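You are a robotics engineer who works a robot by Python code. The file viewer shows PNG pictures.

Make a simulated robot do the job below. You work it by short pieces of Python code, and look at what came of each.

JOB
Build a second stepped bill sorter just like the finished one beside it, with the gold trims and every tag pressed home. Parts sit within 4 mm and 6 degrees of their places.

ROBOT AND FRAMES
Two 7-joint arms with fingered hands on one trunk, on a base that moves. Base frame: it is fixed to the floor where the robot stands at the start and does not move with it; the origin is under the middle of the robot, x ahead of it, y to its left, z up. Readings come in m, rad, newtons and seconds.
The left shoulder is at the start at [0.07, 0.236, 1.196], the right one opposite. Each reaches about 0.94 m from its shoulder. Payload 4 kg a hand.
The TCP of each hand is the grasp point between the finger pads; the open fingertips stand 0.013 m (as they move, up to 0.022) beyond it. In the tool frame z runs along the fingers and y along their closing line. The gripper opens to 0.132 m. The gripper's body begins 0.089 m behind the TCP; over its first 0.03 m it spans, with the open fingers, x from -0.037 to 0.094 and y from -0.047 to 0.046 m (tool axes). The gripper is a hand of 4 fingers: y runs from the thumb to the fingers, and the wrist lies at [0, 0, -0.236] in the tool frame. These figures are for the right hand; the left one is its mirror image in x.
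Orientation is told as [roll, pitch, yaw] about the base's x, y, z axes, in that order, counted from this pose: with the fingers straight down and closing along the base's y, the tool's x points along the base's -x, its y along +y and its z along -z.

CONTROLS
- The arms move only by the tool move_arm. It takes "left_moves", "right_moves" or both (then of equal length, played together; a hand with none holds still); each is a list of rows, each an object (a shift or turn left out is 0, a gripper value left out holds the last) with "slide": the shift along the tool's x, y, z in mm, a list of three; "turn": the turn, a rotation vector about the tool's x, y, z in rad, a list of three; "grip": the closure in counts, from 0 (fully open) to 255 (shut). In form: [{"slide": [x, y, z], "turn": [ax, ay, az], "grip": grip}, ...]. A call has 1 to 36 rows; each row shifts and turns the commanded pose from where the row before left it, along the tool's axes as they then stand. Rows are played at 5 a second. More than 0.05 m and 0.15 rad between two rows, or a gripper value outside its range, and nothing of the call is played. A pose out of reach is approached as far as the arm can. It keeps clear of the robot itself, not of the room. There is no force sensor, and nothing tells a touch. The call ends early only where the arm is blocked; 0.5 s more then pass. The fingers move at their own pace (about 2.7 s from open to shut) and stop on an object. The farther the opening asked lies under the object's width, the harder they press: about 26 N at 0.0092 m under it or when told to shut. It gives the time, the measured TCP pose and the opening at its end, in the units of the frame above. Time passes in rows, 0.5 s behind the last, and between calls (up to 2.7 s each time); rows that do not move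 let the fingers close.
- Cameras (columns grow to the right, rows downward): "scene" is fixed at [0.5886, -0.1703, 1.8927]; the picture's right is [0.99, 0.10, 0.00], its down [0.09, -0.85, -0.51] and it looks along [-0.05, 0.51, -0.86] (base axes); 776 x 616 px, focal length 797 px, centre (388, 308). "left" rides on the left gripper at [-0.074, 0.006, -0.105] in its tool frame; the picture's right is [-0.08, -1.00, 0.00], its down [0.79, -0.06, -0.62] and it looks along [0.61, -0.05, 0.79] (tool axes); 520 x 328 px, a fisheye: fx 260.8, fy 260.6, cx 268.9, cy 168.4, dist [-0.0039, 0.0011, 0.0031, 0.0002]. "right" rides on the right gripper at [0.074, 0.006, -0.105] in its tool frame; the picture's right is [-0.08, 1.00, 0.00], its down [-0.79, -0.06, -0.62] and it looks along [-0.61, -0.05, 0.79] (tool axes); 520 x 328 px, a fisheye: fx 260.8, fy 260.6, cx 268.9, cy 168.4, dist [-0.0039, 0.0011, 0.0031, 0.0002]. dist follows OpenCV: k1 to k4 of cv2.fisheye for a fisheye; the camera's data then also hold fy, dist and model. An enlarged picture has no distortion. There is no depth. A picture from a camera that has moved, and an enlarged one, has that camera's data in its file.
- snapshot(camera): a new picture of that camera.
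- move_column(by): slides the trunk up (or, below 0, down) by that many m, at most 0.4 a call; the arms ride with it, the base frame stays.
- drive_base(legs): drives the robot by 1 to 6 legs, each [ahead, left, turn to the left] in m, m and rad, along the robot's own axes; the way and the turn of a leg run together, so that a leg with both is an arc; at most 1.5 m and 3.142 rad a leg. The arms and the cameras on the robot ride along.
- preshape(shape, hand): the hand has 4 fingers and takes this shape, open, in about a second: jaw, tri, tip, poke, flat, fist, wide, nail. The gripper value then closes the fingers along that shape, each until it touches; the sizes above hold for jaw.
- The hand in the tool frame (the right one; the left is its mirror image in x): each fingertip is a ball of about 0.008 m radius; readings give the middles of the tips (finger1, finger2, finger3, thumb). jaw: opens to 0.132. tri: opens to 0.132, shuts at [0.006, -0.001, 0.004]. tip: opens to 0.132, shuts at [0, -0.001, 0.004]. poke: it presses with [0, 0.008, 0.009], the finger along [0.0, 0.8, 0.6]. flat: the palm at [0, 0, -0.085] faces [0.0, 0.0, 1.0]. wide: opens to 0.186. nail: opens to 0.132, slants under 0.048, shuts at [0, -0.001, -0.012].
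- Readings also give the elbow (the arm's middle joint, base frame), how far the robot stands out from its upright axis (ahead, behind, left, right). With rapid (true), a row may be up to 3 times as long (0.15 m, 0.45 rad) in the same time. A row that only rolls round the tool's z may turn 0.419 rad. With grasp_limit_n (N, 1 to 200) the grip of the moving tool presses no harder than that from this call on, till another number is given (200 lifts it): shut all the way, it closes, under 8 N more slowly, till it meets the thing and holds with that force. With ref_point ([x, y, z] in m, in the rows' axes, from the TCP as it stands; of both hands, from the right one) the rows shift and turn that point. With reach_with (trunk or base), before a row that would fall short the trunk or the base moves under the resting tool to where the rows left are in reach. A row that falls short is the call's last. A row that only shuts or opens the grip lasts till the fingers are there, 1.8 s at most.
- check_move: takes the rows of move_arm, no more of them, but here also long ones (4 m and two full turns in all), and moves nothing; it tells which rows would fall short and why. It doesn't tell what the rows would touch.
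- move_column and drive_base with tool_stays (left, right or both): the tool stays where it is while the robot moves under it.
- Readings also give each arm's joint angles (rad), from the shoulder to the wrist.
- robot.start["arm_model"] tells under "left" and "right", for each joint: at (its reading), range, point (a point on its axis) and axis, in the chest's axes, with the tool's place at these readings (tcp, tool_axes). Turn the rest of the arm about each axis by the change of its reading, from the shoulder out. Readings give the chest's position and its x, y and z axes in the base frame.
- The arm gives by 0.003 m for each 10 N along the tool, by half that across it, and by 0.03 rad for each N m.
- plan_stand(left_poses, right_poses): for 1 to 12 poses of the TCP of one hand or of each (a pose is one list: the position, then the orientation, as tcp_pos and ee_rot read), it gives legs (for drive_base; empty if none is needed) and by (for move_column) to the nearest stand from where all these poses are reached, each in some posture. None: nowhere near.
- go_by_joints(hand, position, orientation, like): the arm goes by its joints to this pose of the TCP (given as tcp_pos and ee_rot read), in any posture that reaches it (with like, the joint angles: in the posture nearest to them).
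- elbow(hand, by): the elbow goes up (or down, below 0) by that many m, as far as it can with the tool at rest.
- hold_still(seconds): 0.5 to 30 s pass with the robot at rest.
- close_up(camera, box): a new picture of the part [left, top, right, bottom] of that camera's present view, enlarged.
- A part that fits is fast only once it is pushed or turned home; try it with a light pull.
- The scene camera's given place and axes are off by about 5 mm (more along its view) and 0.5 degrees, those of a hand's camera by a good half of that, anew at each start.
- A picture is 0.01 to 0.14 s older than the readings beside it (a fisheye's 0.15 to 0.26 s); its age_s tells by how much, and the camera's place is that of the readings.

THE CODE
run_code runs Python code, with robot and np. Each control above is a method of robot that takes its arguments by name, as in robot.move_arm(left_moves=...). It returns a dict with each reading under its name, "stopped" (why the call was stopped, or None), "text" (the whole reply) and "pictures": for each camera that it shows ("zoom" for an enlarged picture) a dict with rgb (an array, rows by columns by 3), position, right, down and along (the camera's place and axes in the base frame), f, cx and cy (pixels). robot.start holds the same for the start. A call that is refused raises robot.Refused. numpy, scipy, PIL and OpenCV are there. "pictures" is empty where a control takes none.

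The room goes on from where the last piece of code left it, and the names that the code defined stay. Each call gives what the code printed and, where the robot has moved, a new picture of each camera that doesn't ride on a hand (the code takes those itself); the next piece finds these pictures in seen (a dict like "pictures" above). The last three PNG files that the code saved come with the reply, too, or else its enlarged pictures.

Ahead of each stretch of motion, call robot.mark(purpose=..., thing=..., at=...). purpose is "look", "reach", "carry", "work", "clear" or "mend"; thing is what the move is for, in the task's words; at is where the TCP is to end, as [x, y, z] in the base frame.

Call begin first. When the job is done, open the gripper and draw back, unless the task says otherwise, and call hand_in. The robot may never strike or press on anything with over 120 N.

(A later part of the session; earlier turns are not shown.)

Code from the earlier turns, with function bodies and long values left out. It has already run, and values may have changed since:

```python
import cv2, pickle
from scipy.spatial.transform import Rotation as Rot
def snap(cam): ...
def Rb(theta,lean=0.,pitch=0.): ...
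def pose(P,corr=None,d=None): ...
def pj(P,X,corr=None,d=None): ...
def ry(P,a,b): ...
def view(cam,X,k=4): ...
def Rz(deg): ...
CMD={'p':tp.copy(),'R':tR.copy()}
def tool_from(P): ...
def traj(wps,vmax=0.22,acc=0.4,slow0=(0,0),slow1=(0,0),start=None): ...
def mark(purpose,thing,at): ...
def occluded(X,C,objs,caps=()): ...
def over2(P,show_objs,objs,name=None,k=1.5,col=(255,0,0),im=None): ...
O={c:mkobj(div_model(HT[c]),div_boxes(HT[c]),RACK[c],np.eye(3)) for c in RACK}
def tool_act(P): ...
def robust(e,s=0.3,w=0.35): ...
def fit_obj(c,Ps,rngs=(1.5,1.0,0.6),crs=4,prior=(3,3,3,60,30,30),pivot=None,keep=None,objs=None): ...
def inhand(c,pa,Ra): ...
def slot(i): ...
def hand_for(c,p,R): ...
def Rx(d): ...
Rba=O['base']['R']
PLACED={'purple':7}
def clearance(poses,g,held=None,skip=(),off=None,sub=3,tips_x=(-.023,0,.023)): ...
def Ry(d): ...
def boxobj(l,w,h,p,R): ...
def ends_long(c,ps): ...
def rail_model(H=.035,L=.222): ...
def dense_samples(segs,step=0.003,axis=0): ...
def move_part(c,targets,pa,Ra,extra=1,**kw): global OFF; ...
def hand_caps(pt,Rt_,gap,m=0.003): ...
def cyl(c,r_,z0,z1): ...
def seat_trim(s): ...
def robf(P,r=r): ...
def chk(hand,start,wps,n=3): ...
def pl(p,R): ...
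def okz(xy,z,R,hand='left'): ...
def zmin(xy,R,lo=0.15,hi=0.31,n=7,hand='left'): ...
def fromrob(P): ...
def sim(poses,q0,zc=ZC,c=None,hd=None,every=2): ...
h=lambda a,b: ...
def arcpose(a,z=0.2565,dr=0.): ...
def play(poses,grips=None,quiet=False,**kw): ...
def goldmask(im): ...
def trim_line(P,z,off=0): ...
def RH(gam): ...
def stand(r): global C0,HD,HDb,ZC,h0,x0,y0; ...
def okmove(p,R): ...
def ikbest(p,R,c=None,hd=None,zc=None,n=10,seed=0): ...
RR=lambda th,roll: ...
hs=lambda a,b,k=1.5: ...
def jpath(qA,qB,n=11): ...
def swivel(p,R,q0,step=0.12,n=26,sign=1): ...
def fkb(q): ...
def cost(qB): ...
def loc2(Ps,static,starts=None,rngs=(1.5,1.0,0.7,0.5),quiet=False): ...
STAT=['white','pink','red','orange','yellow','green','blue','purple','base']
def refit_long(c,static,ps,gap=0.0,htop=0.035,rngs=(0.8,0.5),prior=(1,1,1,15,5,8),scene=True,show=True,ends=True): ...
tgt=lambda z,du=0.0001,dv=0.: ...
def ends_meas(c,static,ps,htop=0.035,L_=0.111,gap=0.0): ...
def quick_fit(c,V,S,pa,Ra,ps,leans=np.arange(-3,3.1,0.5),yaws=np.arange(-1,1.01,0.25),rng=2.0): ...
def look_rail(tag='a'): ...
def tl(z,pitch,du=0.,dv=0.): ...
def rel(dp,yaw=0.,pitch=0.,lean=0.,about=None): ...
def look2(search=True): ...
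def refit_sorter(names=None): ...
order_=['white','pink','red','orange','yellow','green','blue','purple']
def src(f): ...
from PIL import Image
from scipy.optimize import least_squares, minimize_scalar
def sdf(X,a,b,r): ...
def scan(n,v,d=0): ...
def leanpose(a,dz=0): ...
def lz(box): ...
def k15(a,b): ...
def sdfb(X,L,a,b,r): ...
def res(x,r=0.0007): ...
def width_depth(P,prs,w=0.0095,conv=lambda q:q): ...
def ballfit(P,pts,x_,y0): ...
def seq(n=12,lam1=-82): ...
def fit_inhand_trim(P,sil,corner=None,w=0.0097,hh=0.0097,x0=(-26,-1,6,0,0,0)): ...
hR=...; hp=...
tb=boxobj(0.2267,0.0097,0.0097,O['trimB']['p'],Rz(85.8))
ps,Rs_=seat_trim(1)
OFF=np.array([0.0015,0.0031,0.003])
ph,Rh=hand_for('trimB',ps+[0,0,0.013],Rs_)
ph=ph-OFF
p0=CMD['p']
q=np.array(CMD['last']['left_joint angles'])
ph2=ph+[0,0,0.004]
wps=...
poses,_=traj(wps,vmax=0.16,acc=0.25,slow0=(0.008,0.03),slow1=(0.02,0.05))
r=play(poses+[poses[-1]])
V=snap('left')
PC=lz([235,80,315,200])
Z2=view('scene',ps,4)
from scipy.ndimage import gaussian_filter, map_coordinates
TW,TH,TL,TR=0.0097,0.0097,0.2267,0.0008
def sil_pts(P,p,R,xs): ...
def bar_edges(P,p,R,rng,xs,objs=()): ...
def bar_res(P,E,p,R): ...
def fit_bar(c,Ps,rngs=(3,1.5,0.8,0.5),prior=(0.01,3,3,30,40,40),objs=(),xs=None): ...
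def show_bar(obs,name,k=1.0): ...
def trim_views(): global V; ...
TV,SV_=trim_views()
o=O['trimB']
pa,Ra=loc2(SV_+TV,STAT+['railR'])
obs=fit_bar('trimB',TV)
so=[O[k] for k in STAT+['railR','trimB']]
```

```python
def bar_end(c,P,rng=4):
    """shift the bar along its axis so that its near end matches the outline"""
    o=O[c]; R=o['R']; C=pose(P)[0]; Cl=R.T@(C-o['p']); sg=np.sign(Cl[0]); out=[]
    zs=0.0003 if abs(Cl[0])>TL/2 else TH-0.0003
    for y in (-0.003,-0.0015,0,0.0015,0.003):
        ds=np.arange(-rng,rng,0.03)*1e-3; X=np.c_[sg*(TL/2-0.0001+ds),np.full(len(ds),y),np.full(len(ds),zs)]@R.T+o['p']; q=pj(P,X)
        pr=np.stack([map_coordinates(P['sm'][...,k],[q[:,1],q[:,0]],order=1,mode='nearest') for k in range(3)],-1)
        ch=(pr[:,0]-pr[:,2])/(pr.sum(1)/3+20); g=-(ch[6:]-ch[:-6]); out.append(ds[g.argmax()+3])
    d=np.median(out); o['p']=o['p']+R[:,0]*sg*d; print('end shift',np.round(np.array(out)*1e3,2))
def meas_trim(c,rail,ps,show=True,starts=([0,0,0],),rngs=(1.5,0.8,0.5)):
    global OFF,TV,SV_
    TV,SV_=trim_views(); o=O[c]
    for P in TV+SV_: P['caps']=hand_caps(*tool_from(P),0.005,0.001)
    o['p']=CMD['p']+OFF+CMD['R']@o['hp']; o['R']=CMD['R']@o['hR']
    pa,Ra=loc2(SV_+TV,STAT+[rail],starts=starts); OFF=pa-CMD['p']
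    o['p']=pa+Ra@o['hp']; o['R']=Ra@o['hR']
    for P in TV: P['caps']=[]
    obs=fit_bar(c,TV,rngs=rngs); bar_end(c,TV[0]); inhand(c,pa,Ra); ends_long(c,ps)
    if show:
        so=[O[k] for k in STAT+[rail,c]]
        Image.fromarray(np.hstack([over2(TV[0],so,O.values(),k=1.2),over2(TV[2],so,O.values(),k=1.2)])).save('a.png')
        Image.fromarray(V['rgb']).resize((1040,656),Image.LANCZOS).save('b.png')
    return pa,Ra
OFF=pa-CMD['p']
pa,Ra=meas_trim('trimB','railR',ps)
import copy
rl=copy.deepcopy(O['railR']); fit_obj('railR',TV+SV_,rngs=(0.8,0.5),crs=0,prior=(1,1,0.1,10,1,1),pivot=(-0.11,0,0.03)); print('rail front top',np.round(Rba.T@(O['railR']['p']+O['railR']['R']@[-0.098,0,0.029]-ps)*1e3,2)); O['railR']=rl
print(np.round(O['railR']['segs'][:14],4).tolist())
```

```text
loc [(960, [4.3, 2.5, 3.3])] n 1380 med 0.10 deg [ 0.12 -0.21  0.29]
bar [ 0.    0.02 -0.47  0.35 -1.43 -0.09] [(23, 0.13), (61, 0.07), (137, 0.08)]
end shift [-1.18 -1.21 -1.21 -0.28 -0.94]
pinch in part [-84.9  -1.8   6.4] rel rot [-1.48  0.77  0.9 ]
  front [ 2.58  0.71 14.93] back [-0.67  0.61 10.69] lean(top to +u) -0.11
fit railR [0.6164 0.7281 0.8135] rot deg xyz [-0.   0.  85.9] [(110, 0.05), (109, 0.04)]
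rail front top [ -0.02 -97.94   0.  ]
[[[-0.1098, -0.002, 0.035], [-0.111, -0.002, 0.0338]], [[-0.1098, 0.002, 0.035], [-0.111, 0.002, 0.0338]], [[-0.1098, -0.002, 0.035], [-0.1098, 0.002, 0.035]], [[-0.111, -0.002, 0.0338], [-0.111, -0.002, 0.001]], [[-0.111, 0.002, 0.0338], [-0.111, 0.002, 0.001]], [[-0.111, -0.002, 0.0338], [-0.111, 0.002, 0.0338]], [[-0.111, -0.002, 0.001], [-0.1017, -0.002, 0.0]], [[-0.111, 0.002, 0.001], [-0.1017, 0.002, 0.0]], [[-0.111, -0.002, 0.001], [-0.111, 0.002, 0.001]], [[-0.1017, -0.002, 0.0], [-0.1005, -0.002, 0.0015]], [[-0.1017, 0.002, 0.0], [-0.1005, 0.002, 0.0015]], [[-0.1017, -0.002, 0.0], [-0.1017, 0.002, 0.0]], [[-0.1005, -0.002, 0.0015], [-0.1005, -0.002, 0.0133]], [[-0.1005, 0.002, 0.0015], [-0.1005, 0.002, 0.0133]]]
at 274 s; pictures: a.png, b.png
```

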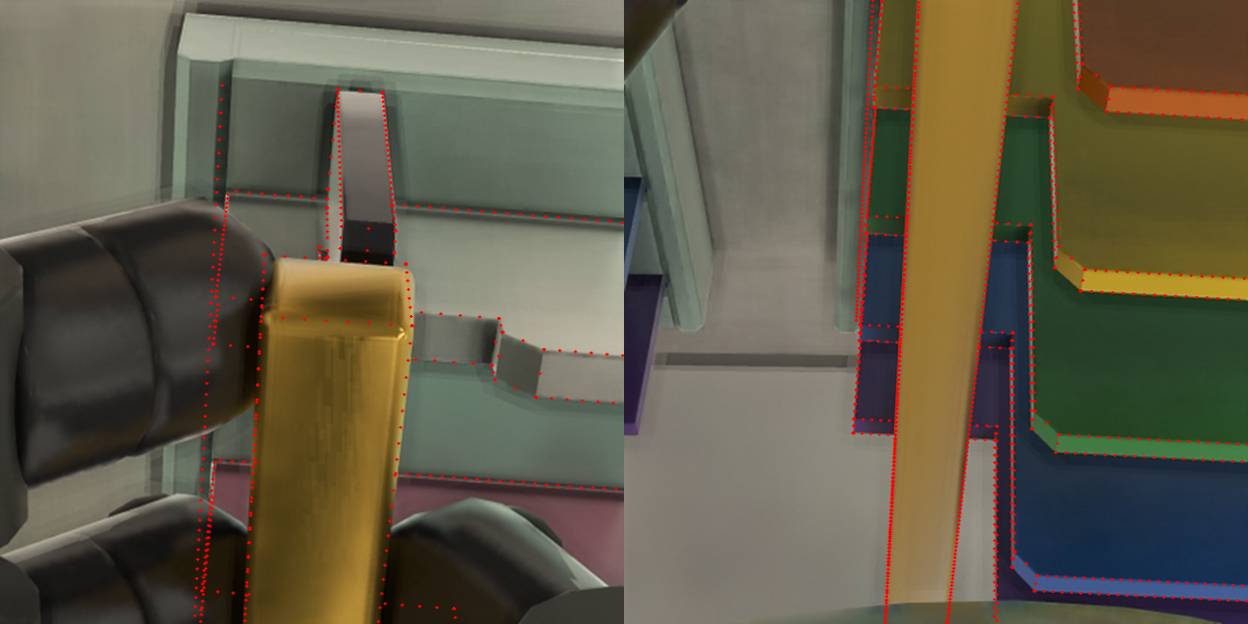

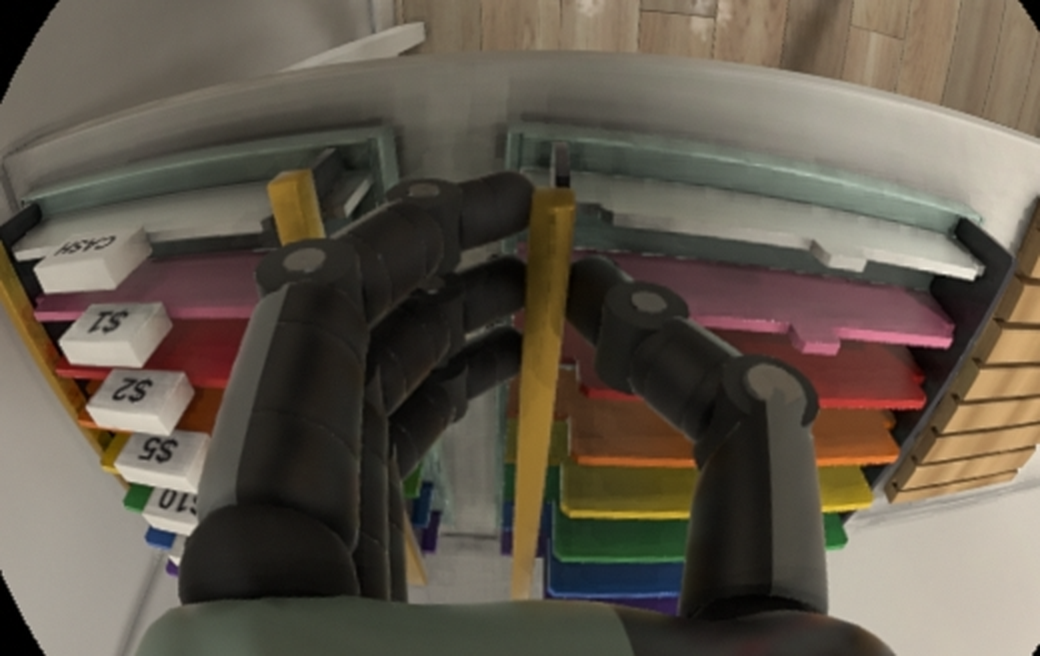

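```python
def trim_pose(ps,fr,bk,lean=0.,dv=0.,flip=False):
    """fr, bk: (lateral, height) in mm of the trim's bottom centre line at -98 / +98"""
    a=np.array([fr[0],-98+dv,fr[1]])*1e-3; b=np.array([bk[0],98+dv,bk[1]])*1e-3
    x=(b-a)/np.linalg.norm(b-a); z=Ry(lean)@[0,0,1.]; z=z-x*(z@x); z/=np.linalg.norm(z)
    if flip: x=-x
    return ps+Rba@(a+b)/2,Rba@np.stack([x,np.cross(z,x),z],1)
mark('carry','gold trim',hand_for('trimB',*seat_trim(1))[0])
r=move_part('trimB',[trim_pose(ps,(1,12),(0,12)),trim_pose(ps,(0.2,9.3),(0,11)),trim_pose(ps,(0,7.5),(0,10))],pa,Ra,extra=1,g=0.005)
pa,Ra=meas_trim('trimB','railR',ps,starts=([0,0,0],[1,0,0],[-1,0,0]))
```

```text
clearance {'pink': np.float64(4.2), 'railR': np.float64(2.2)}
t 274.5 stop None tcp [0.609  0.6388 0.8582] dev mm [ 1.  -1.6  0.4] rot dev deg [ 0.1  -0.11  0.34] gap 0.0045 q [ 1.59  0.36 -1.99  1.45 -1.15  0.03  1.39]
loc [(816, [3.2, 2.9, 4.1]), (816, [3.2, 2.9, 4.1]), (465, [4.5, 2.7, 4.1])] n 1168 med 0.09 deg [ 0.04 -0.07  0.28]
bar [-0.   -0.02 -0.21 -0.08  0.38  1.4 ] [(18, 0.12), (61, 0.06), (142, 0.08)]
end shift [-0.04  0.23  0.23 -0.1  -0.1 ]
pinch in part [-84.9  -1.8   6.7] rel rot [-1.49  0.76  1.01]
  front [-1.08  0.4   8.13] back [-1.34  0.36 10.23] lean(top to +u) 0.14
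at 275 s; pictures: scene, a.png, b.png
```

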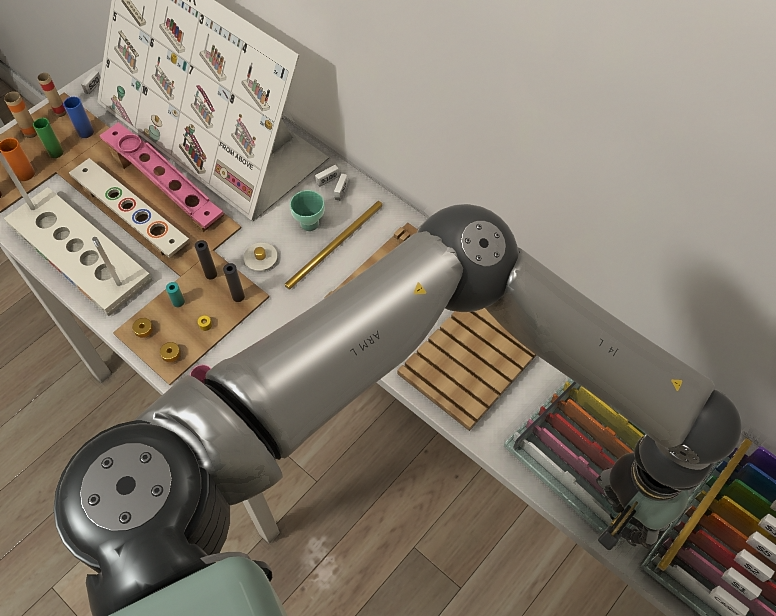

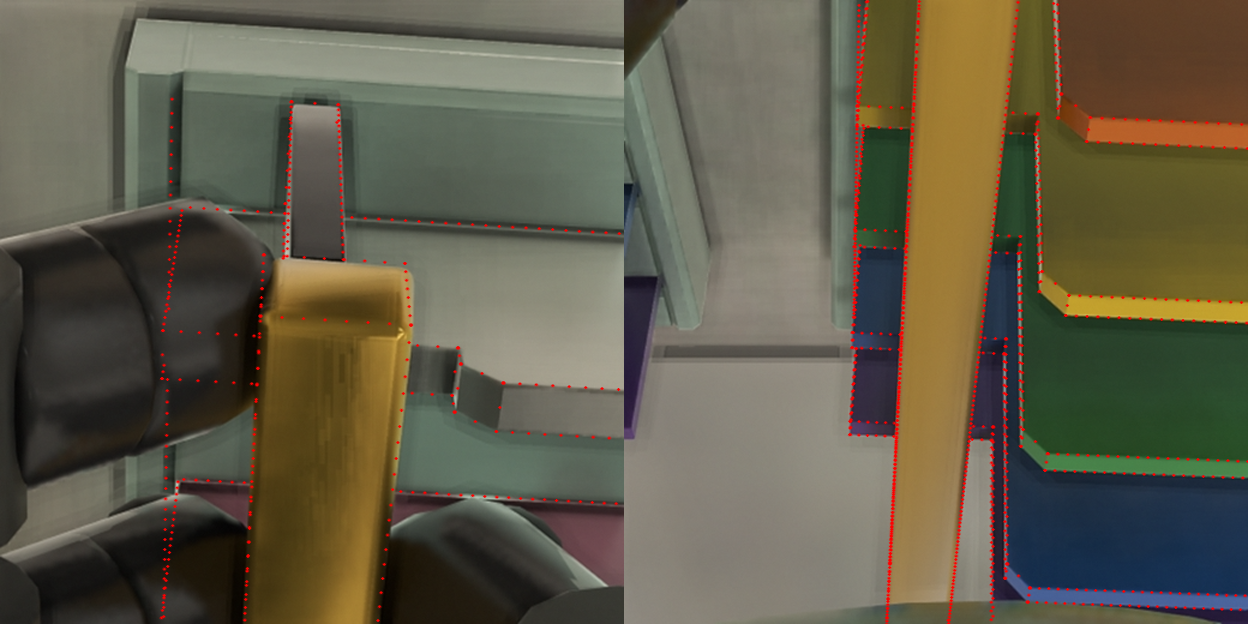

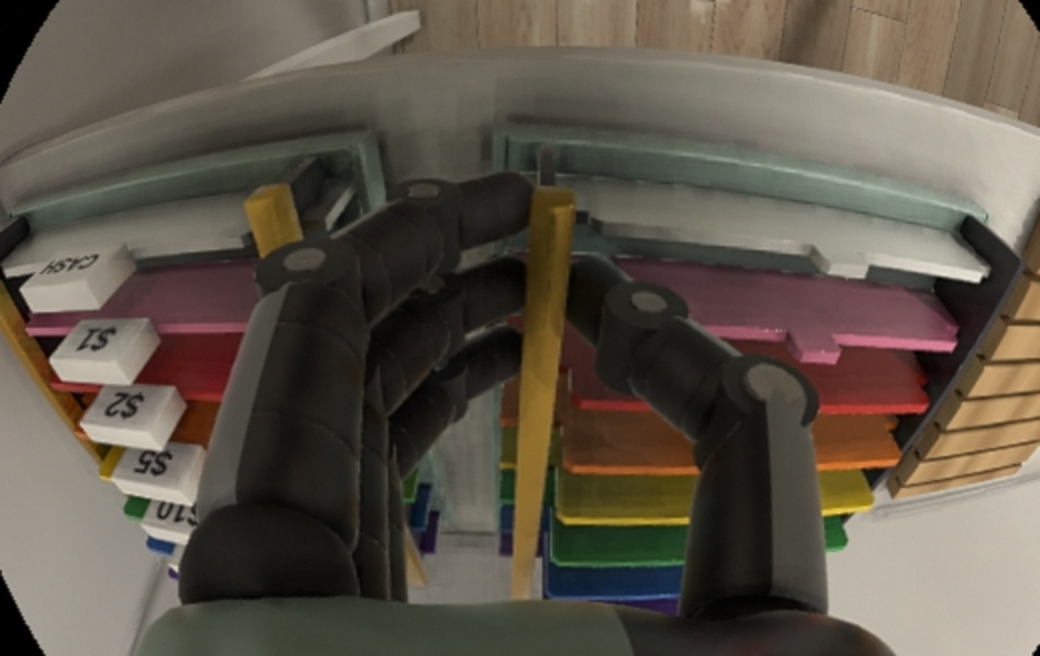

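```python
r=move_part('trimB',[trim_pose(ps,(0,7.3),(0,9.8),dv=0.1),trim_pose(ps,(0,6.2),(0,9),dv=0.1)],pa,Ra,extra=1,g=0.005)
pa,Ra=meas_trim('trimB','railR',ps,starts=([0,0,0],[1,0,0],[-1,0,0]))
```

```text
clearance {'pink': np.float64(3.6), 'railR': np.float64(1.4)}
t 275.2 stop None tcp [0.609  0.6385 0.858 ] dev mm [-0.1 -1.5  2.1] rot dev deg [-0.09  0.04  0.41] gap 0.0045 q [ 1.59  0.36 -1.99  1.45 -1.15  0.02  1.39]
loc [(850, [2.0, 3.0, 4.3]), (848, [2.0, 3.0, 4.3]), (793, [2.1, 3.0, 4.3])] n 1208 med 0.08 deg [-0.15  0.08  0.35]
bar [ 0.    0.09  0.05 -0.02  4.97  0.26] [(20, 0.11), (61, 0.05), (143, 0.09)]
end shift [-0.22 -0.28 -0.28 -0.28 -0.28]
pinch in part [-85.2  -1.8   6.6] rel rot [-1.78  0.78  1.02]
  front [-1.37  0.29  6.57] back [-1.67  0.27  7.69] lean(top to +u) 0.15
at 275 s; pictures: scene, a.png, b.png
```

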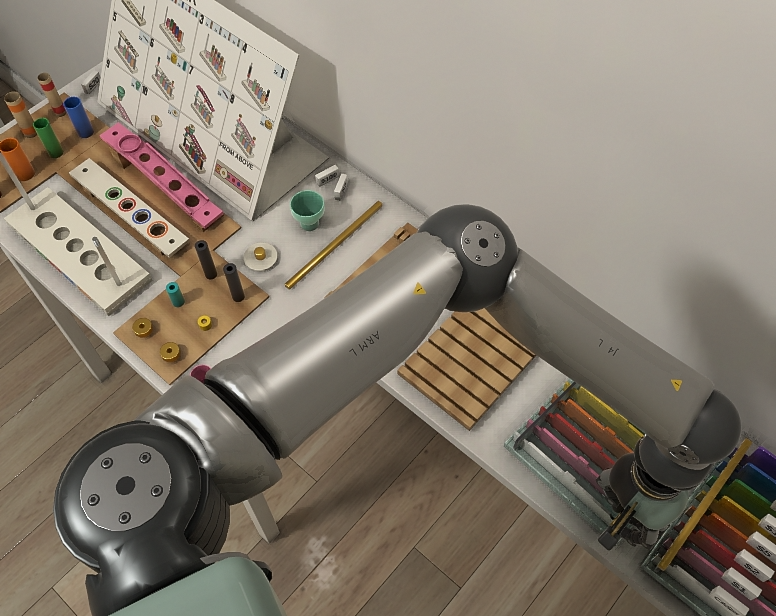

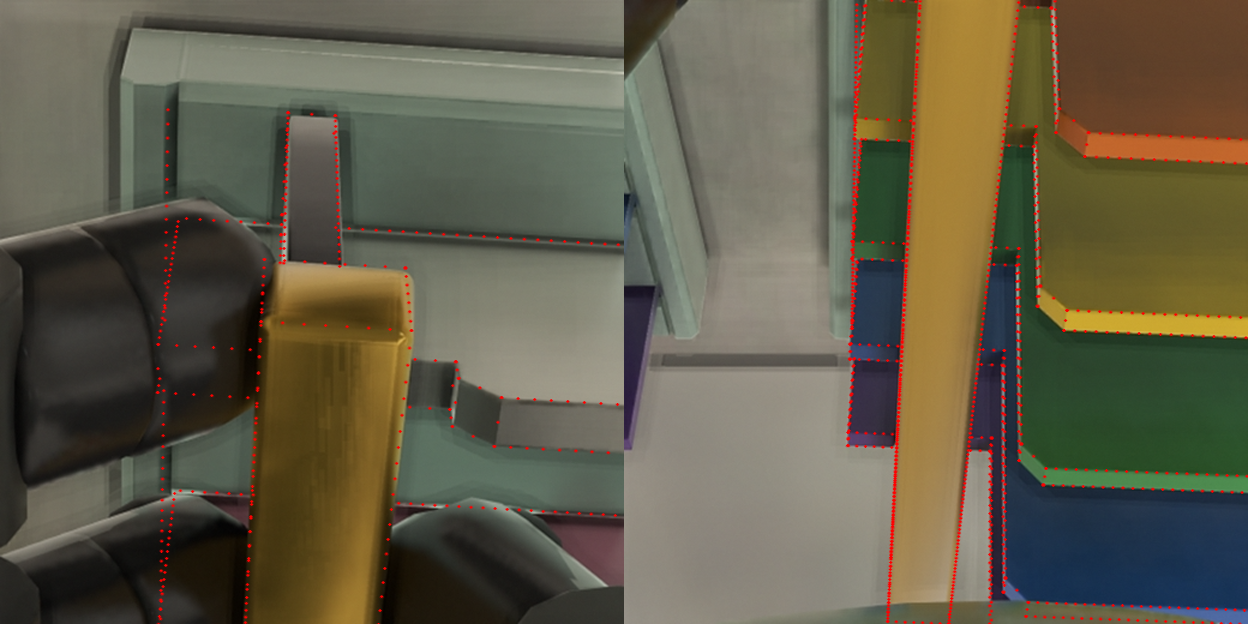

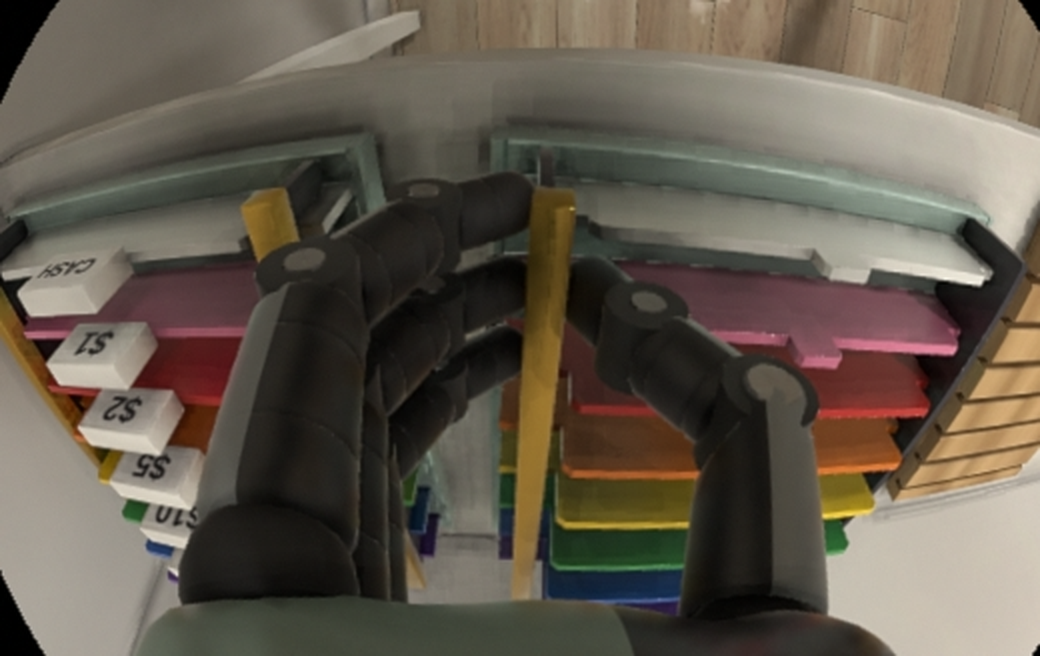

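```python
r=move_part('trimB',[trim_pose(ps,(-0.4,6.6),(-0.4,8.5),dv=0.1),trim_pose(ps,(0.2,6.4),(0.2,9),dv=0.1)],pa,Ra,extra=1,g=0.005)
pa,Ra=meas_trim('trimB','railR',ps,starts=([0,0,0],[1,0,0],[-1,0,0]))
```

```text
clearance {'pink': np.float64(3.9), 'railR': np.float64(1.3)}
t 276.2 stop None tcp [0.6116 0.6382 0.8583] dev mm [ 0.9 -1.4  2.4] rot dev deg [ 0.25 -0.27 -0.03] gap 0.0046 q [ 1.59  0.36 -1.99  1.46 -1.14  0.01  1.39]
loc [(879, [1.6, 2.9, 4.2]), (878, [1.6, 2.9, 4.2]), (502, [3.5, 2.7, 4.3])] n 1304 med 0.10 deg [ 0.11 -0.25 -0.12]
bar [-0.    0.06 -0.17 -0.09  8.43  1.15] [(19, 0.12), (63, 0.05), (146, 0.07)]
end shift [-0.22 -0.22 -0.28 -0.28 -0.28]
pinch in part [-85.6  -1.9   6.8] rel rot [-2.26  0.83  1.07]
  front [-0.2   0.3   6.21] back [1.18 0.28 8.12] lean(top to +u) -0.31
at 276 s; pictures: scene, a.png, b.png
```

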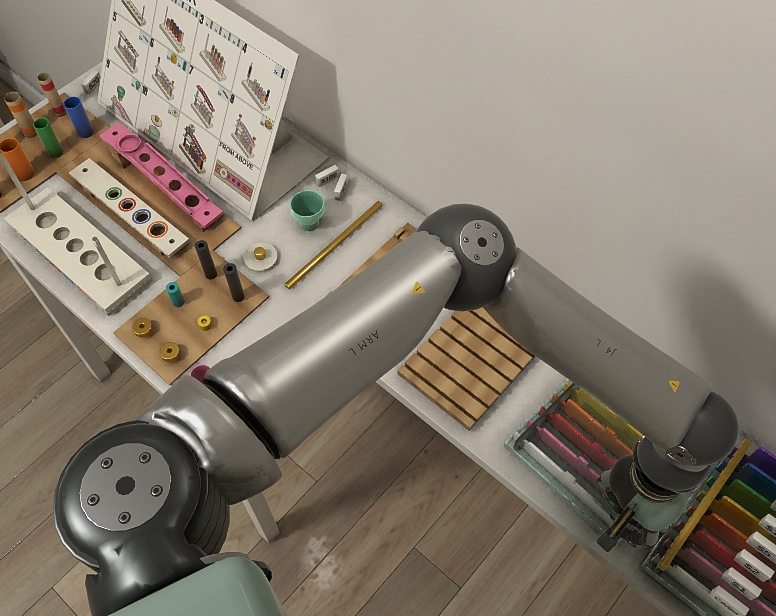

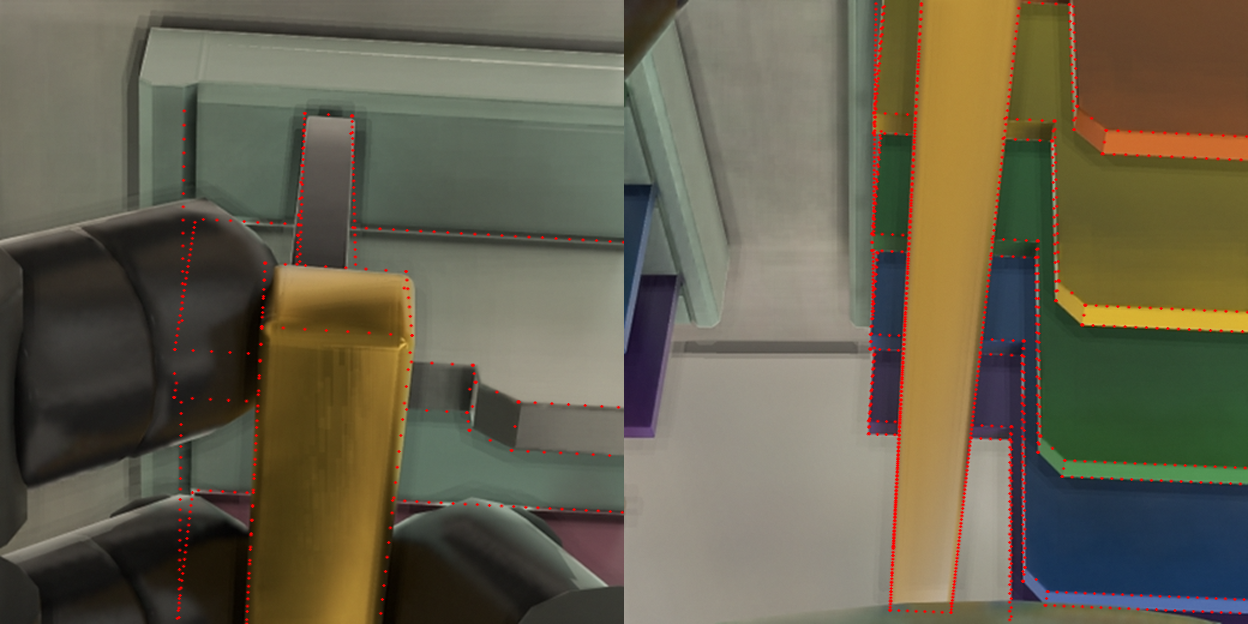

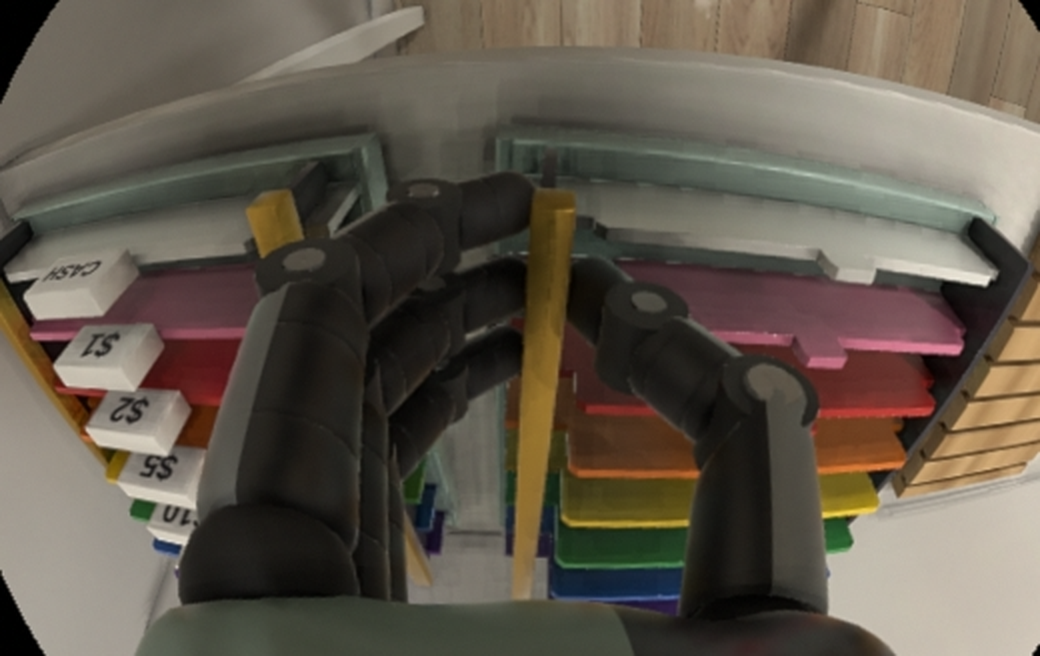

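```python
V=snap('left'); PE=lz([256,78,298,120]); PE['d']=TV[0]['d']
im=over2(PE,[O['trimB'],O['railR']],O.values(),k=2); Image.fromarray(im).save('a.png')
Image.fromarray(cv2.resize(PE['rgb'],None,fx=2,fy=2,interpolation=cv2.INTER_CUBIC)).save('b.png')
```

```text
at 276 s; pictures: a.png, b.png
```

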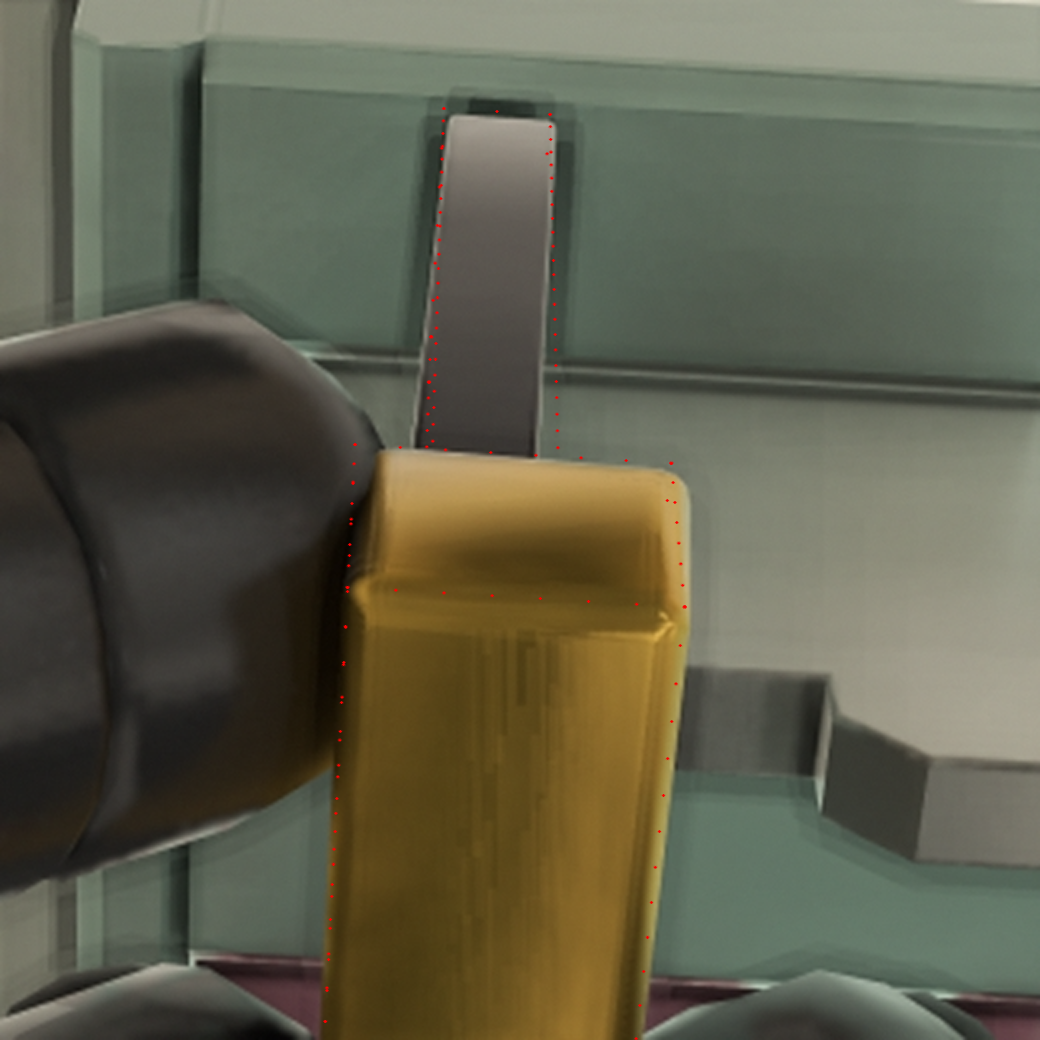

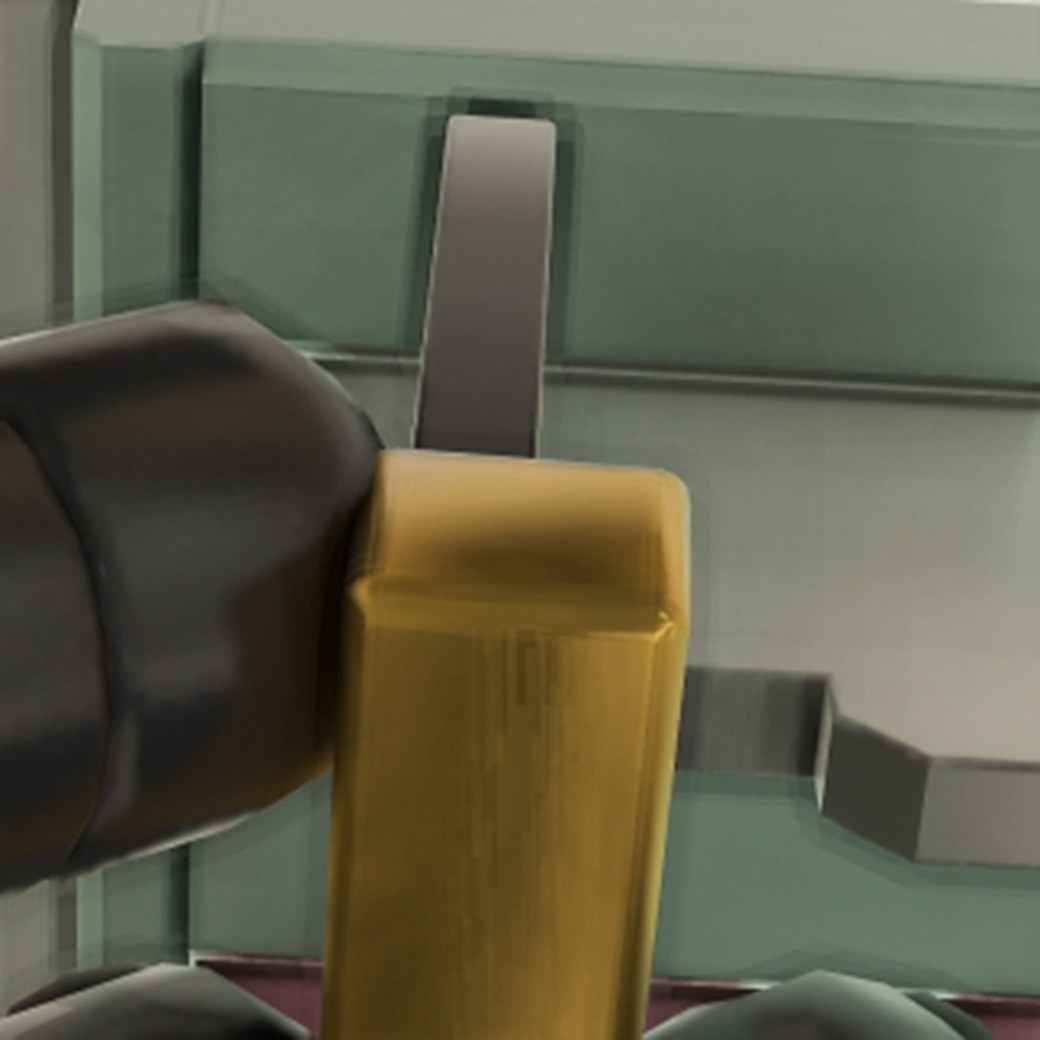

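```python
def roll_model(c,deg,pa,Ra):
    o=O[c]; top=o['p']+o['R']@[0,0,TH]; dR=Rot.from_rotvec(Rba[:,1]*np.radians(deg)).as_matrix()
    o['R']=dR@o['R']; o['p']=top-o['R']@[0,0,TH]; inhand(c,pa,Ra); ends_long(c,ps)
roll_model('trimB',3.3,pa,Ra)
r=move_part('trimB',[trim_pose(ps,(-0.3,7.0),(0.5,9.5),lean=1.5,dv=0.1),trim_pose(ps,(0.3,7.0),(0.3,10),dv=0.1),trim_pose(ps,(0.3,5.8),(0.3,9.5),dv=0.1)],pa,Ra,extra=1,g=0.005)
def meas_trim2(c,rail,ps,**kw):
    pa,Ra=meas_trim(c,rail,ps,starts=([0,0,0],[1,0,0],[-1,0,0]),show=False,**kw)
    PE=lz([256,78,298,120]); PE['d']=TV[0]['d']; so=[O[k] for k in STAT+[rail,c]]
    a=over2(PE,[O[c],O[rail]],O.values(),k=1.2); b=over2(TV[2],so,O.values(),k=1.2); Image.fromarray(np.hstack([a,b])).save('a.png'); return pa,Ra
pa,Ra=meas_trim2('trimB','railR',ps)
```

```text
pinch in part [-85.5  -2.1   6.9] rel rot [-1.95  4.11  1.08]
  front [-0.82  0.3   6.26] back [0.68 0.28 8.09] lean(top to +u) 2.99
clearance {'pink': np.float64(3.8), 'white': np.float64(7.4), 'railR': np.float64(0.4)}
t 277.2 stop None tcp [0.6125 0.6387 0.8584] dev mm [ 1.4 -0.6  2.7] rot dev deg [ 0.02 -0.12  0.11] gap 0.0045 q [ 1.58  0.41 -1.97  1.5  -1.1  -0.02  1.39]
loc [(782, [1.3, 3.2, 3.0]), (779, [1.2, 3.2, 3.0]), (775, [1.2, 3.2, 3.0])] n 1218 med 0.11 deg [-0.14 -0.09  0.02]
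bar [ 0.   -0.34  0.24  0.08 -4.88 16.46] [(17, 0.12), (61, 0.05), (144, 0.11)]
end shift [0.47 0.47 0.41 0.44 0.5 ]
pinch in part [-85.1  -1.8   6.6] rel rot [-1.77  4.06  1.94]
  front [ 0.43 -0.1   4.86] back [-3.25 -0.18  8.57] lean(top to +u) 0.15
at 277 s; pictures: scene, a.png
```

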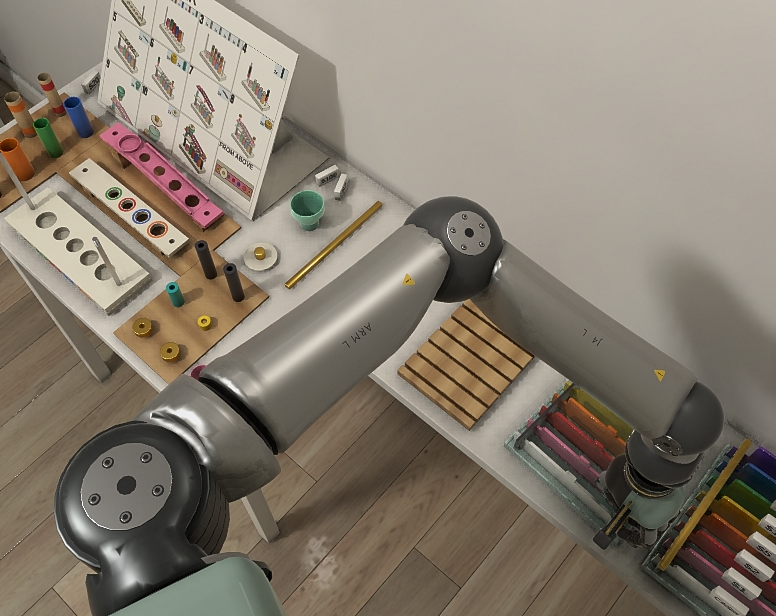

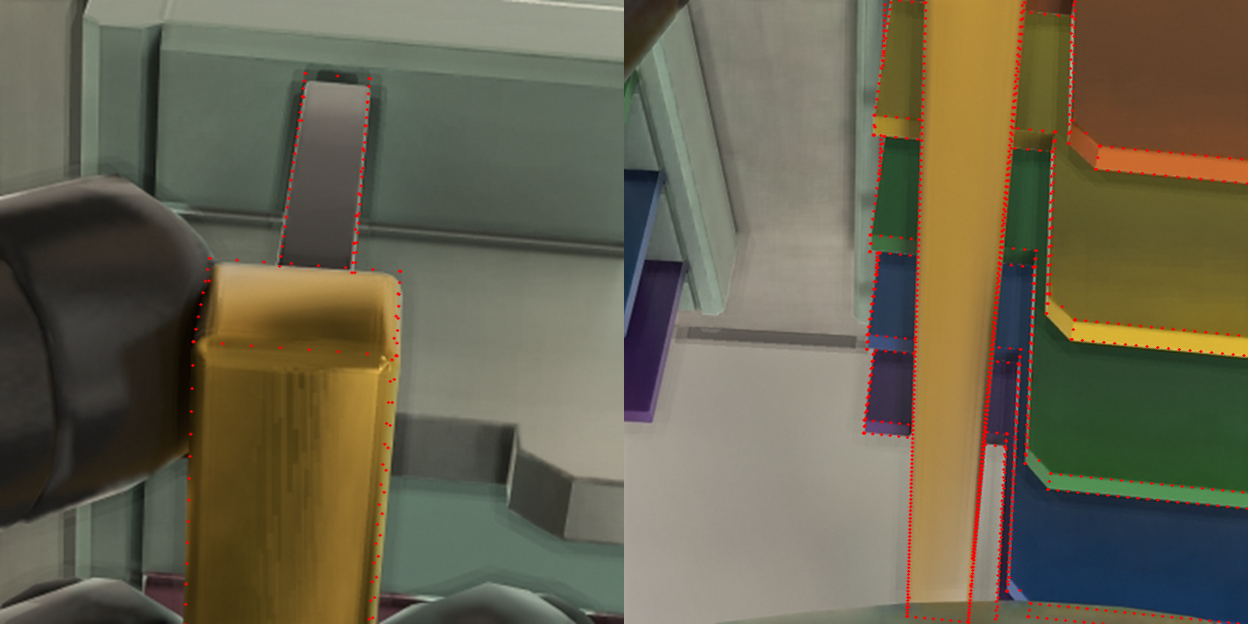

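```python
r=move_part('trimB',[trim_pose(ps,(0.3,4.9),(-1.5,9)),trim_pose(ps,(0.2,4.5),(0.2,9)),trim_pose(ps,(0.1,3.6),(0.4,7.5))],pa,Ra,extra=1,g=0.005)
pa,Ra=meas_trim2('trimB','railR',ps,rngs=(2.5,1.5,0.8,0.5))
```

```text
clearance {'pink': np.float64(2.3), 'white': np.float64(6.2), 'railR': np.float64(-0.7)}
t 278.0 stop None tcp [0.6117 0.6391 0.8565] dev mm [ 0.7 -0.3  2. ] rot dev deg [ 0.02 -0.17 -0.05] gap 0.0045 q [ 1.58  0.41 -1.98  1.51 -1.09 -0.02  1.36]
loc [(617, [1.1, 1.4, 3.4]), (566, [1.2, 1.6, 3.2]), (273, [1.6, 3.8, 2.3])] n 1059 med 0.13 deg [ 0.19 -0.17  0.12]
bar [ 0.   -0.04 -0.12  0.04 -3.05  0.61] [(18, 0.11), (61, 0.06), (144, 0.09)]
end shift [-0.1  -0.1  -0.07 -0.04 -0.01]
pinch in part [-85.2  -1.7   6.8] rel rot [-1.53  4.06  2.01]
  front [ 0.11 -1.61  3.75] back [-0.03 -1.71  9.37] lean(top to +u) -0.05
at 278 s; pictures: scene, a.png
```

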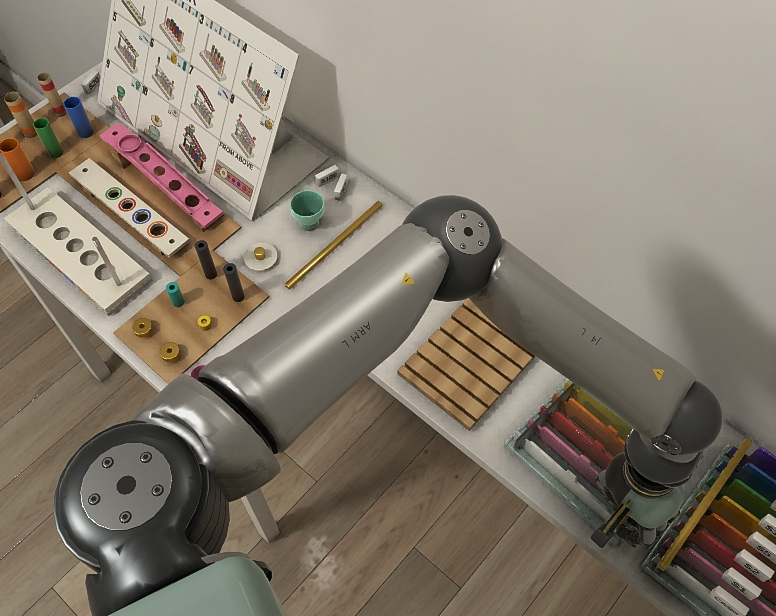

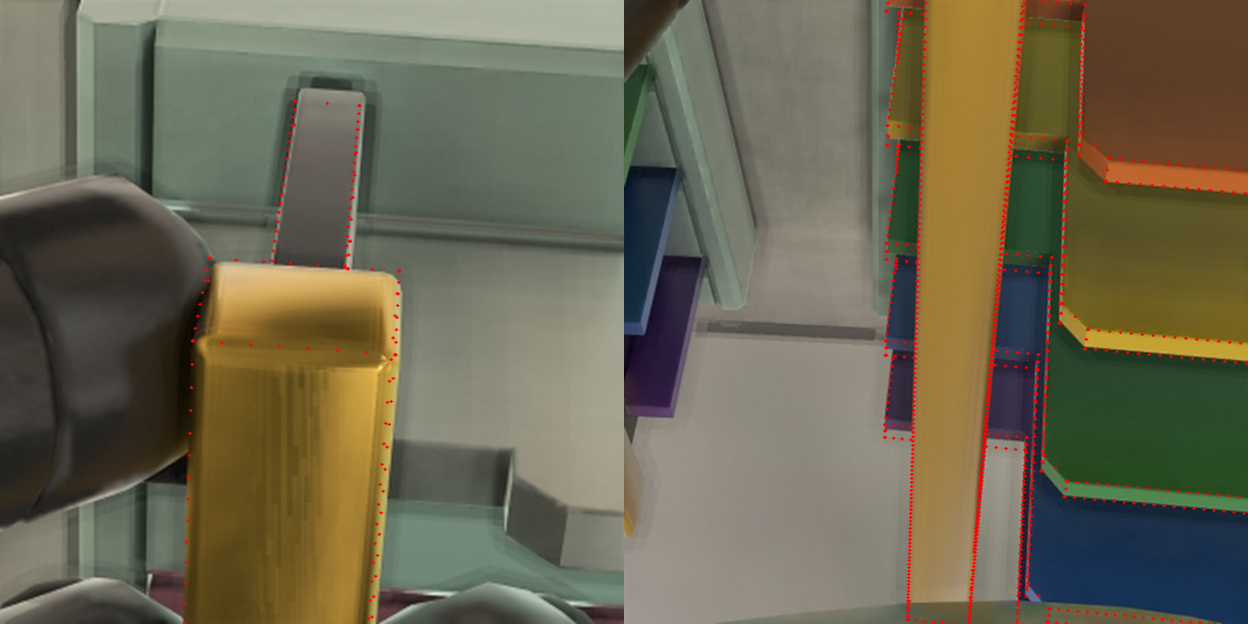

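```python
print({k:np.round(Rot.from_matrix(Rba.T@O[k]['R']).as_euler('xyz',degrees=True),1).tolist() for k in order_})
DIV0={k:(O[k]['p'].copy(),O[k]['R'].copy()) for k in order_+['railL','railR']}
LE0={k:Rot.from_matrix(Rba.T@O[k]['R']).as_euler('xyz',degrees=True)[0] for k in order_}
def set_lean(le):
    for k in order_:
        p0,R0=DIV0[k]; piv=slot(PLACED[k])+[0,0,0.005]; dR=Rba@Rx(le-LE0[k])@Rba.T
        O[k]['p']=piv+dR@(p0-piv); O[k]['R']=dR@R0
    for k in ('railL','railR'): O[k]['p']=DIV0[k][0]+Rba@[0,np.radians(2.8-le)*0.018,0]
def loc_lean(Ps,static,les):
    import io,contextlib; best=None
    for le in les:
        set_lean(le); buf=io.StringIO()
        with contextlib.redirect_stdout(buf): p,R=loc2(Ps,static,starts=([0,0,0],[0,1,0]))
        s=buf.getvalue(); sc=int(s.split('[(')[1].split(',')[0]); print(le,s.strip()[:60])
        if best is None or sc>best[0]: best=(sc,le,Ps[0]['d'].copy(),p,R)
    set_lean(best[1])
    for P in Ps: P['d']=best[2]
    return best[1],best[3],best[4]
OFF=np.array([0.0012,0.0028,0.0032])
for P in TV: P['caps']=SV_[0]['caps']
le,pa,Ra=loc_lean(SV_+TV,STAT+['railR'],[2.5,2,1.5,1,0.5,0,-0.5,-1])
```

```text
{'white': [2.8, -0.0, 0.1], 'pink': [2.9, -0.0, 0.0], 'red': [3.0, -0.0, 0.0], 'orange': [3.1, -0.0, 0.0], 'yellow': [3.7, -0.0, 0.0], 'green': [3.1, -0.0, 0.1], 'blue': [3.3, -0.0, 0.1], 'purple': [3.6, -0.0, 0.0]}
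2.5 loc [(615, [1.1, 1.6, 3.6]), (402, [1.4, 4.1, 2.9])] n 1029 
2 loc [(642, [1.2, 1.8, 3.7]), (409, [1.4, 3.8, 3.3])] n 1060 
1.5 loc [(672, [1.2, 2.1, 3.9]), (417, [1.4, 3.6, 3.6])] n 1128 
1 loc [(678, [1.2, 2.4, 3.9]), (678, [1.2, 2.4, 3.9])] n 1106 
0.5 loc [(705, [1.3, 2.7, 4.0]), (705, [1.3, 2.7, 4.0])] n 1113 
0 loc [(705, [1.3, 2.9, 4.2]), (704, [1.3, 2.9, 4.2])] n 1098 
-0.5 loc [(687, [1.3, 3.0, 4.4]), (687, [1.3, 3.0, 4.4])] n 1096 
-1 loc [(655, [1.3, 3.2, 4.6]), (643, [1.3, 3.3, 4.5])] n 1096
at 278 s; pictures: none, as the robot has not moved
```

```python
OFF=pa-CMD['p']; o=O['trimB']; o['p']=pa+Ra@o['hp']; o['R']=Ra@o['hR']; f_,b_=ends_long('trimB',ps); dv=f_[1]
mark('work','gold trim',hand_for('trimB',*seat_trim(1))[0])
r=move_part('trimB',[trim_pose(ps,(0.1,3.6),(0.3,7.5),dv=dv),trim_pose(ps,(0.0,3.0),(-0.3,5.5),dv=dv),trim_pose(ps,(0.1,2.4),(0.3,3.5),dv=dv),trim_pose(ps,(0.1,1.8),(0,1.5),dv=dv)],pa,Ra,extra=1,g=0.005)
pa,Ra=meas_trim2('trimB','railR',ps,rngs=(2.5,1.5,0.8,0.5))
```

```text
front [ 0.21 -0.31  4.39] back [-0.03 -0.44 10.22] lean(top to +u) -0.03
clearance {'pink': np.float64(3.6), 'white': np.float64(3.8), 'railR': np.float64(-1.5)}
t 279.1 stop None tcp [0.6126 0.6389 0.8546] dev mm [ 1.7 -0.9  3.1] rot dev deg [ 0.23 -0.17  0.  ] gap 0.0045 q [ 1.57  0.4  -1.97  1.47 -1.1   0.02  1.34]
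loc [(723, [1.5, 2.6, 3.6]), (717, [1.4, 2.6, 3.6]), (710, [1.4, 2.8, 3.5])] n 1076 med 0.10 deg [ 0.17 -0.04 -0.08]
bar [-0.    0.    0.22 -0.06 -7.38  3.77] [(19, 0.16), (61, 0.07), (139, 0.08)]
end shift [0.11 0.11 0.14 0.08 0.11]
pinch in part [-85.   -1.7   6.5] rel rot [-1.08  4.08  2.14]
  front [ 0.27 -0.39  1.57] back [ 0.28 -0.44  2.34] lean(top to +u) 0.11
at 279 s; pictures: scene, a.png
```

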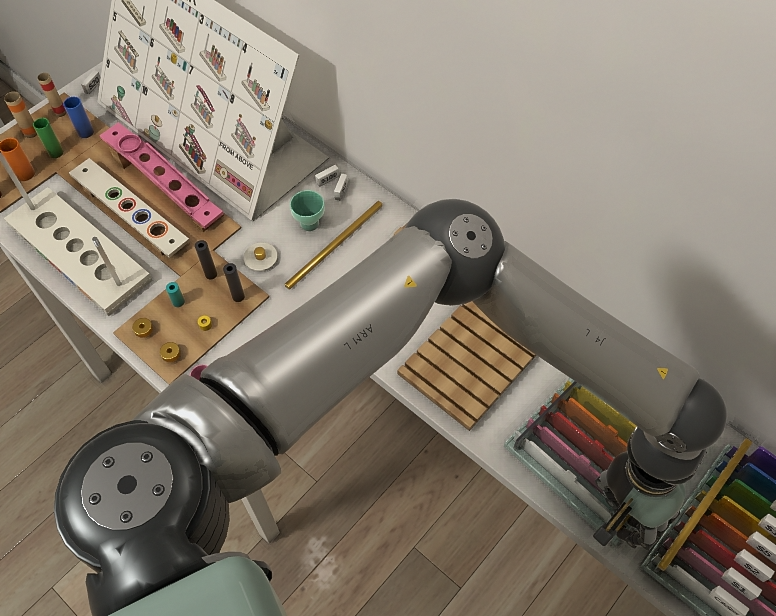

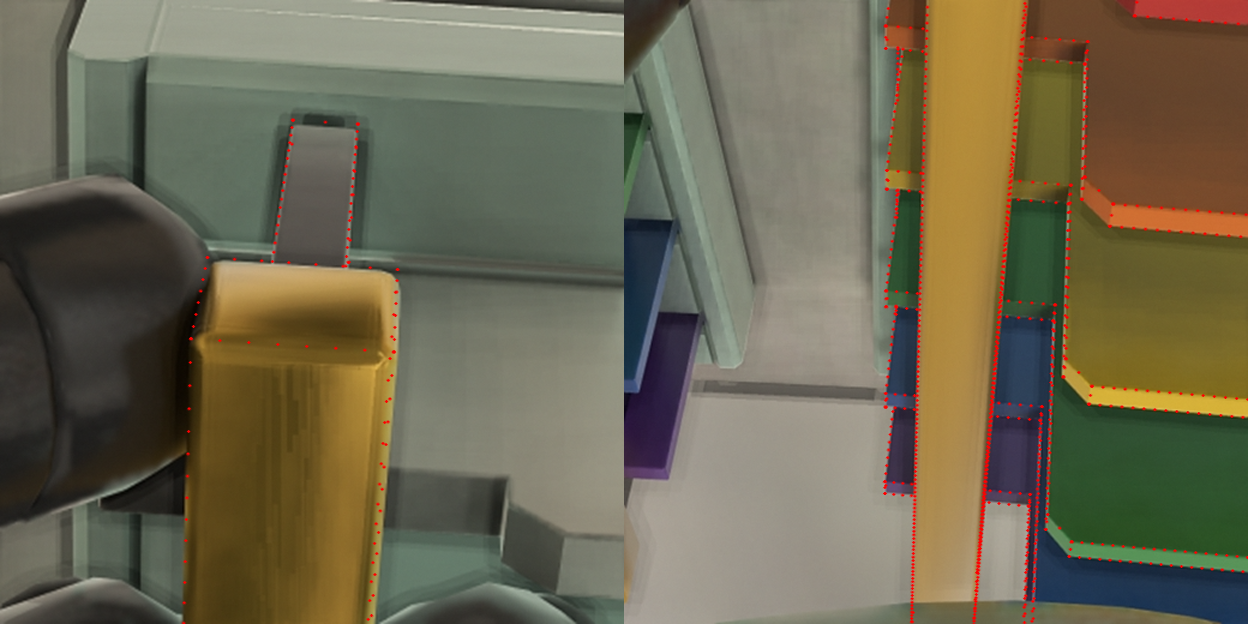

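```python
dv=-0.3
r=move_part('trimB',[trim_pose(ps,(0.2,0.6),(0.2,0.6),dv=dv),trim_pose(ps,(0.2,-0.4),(0.2,-1.0),dv=dv),trim_pose(ps,(0.2,-1.2),(0.2,-2.0),dv=dv)],pa,Ra,extra=1,g=0.005)
pa,Ra=meas_trim2('trimB','railR',ps,rngs=(2.5,1.5,0.8,0.5))
```

```text
clearance {'pink': np.float64(2.8), 'white': np.float64(2.7), 'railR': np.float64(-2.1)}
t 280.2 stop None tcp [0.6121 0.6393 0.8533] dev mm [ 1.3 -0.8  4.6] rot dev deg [-0.17 -0.18  0.01] gap 0.0047 q [ 1.57  0.4  -1.97  1.45 -1.09  0.04  1.33]
loc [(505, [1.9, 2.4, 5.2]), (466, [1.9, 2.5, 5.1]), (222, [1.5, 3.3, 3.7])] n 876 med 0.13 deg [ 0.02 -0.19 -0.01]
bar [ -0.    -0.03   0.52  -0.13 -13.17   1.66] [(20, 0.13), (60, 0.06), (133, 0.08)]
end shift [0.14 0.14 0.05 0.08 0.11]
pinch in part [-84.9  -1.7   6. ] rel rot [-0.34  4.01  2.24]
  front [ 0.69 -0.57  0.88] back [ 0.13 -0.63  2.13] lean(top to +u) -0.17
at 280 s; pictures: scene, a.png
```

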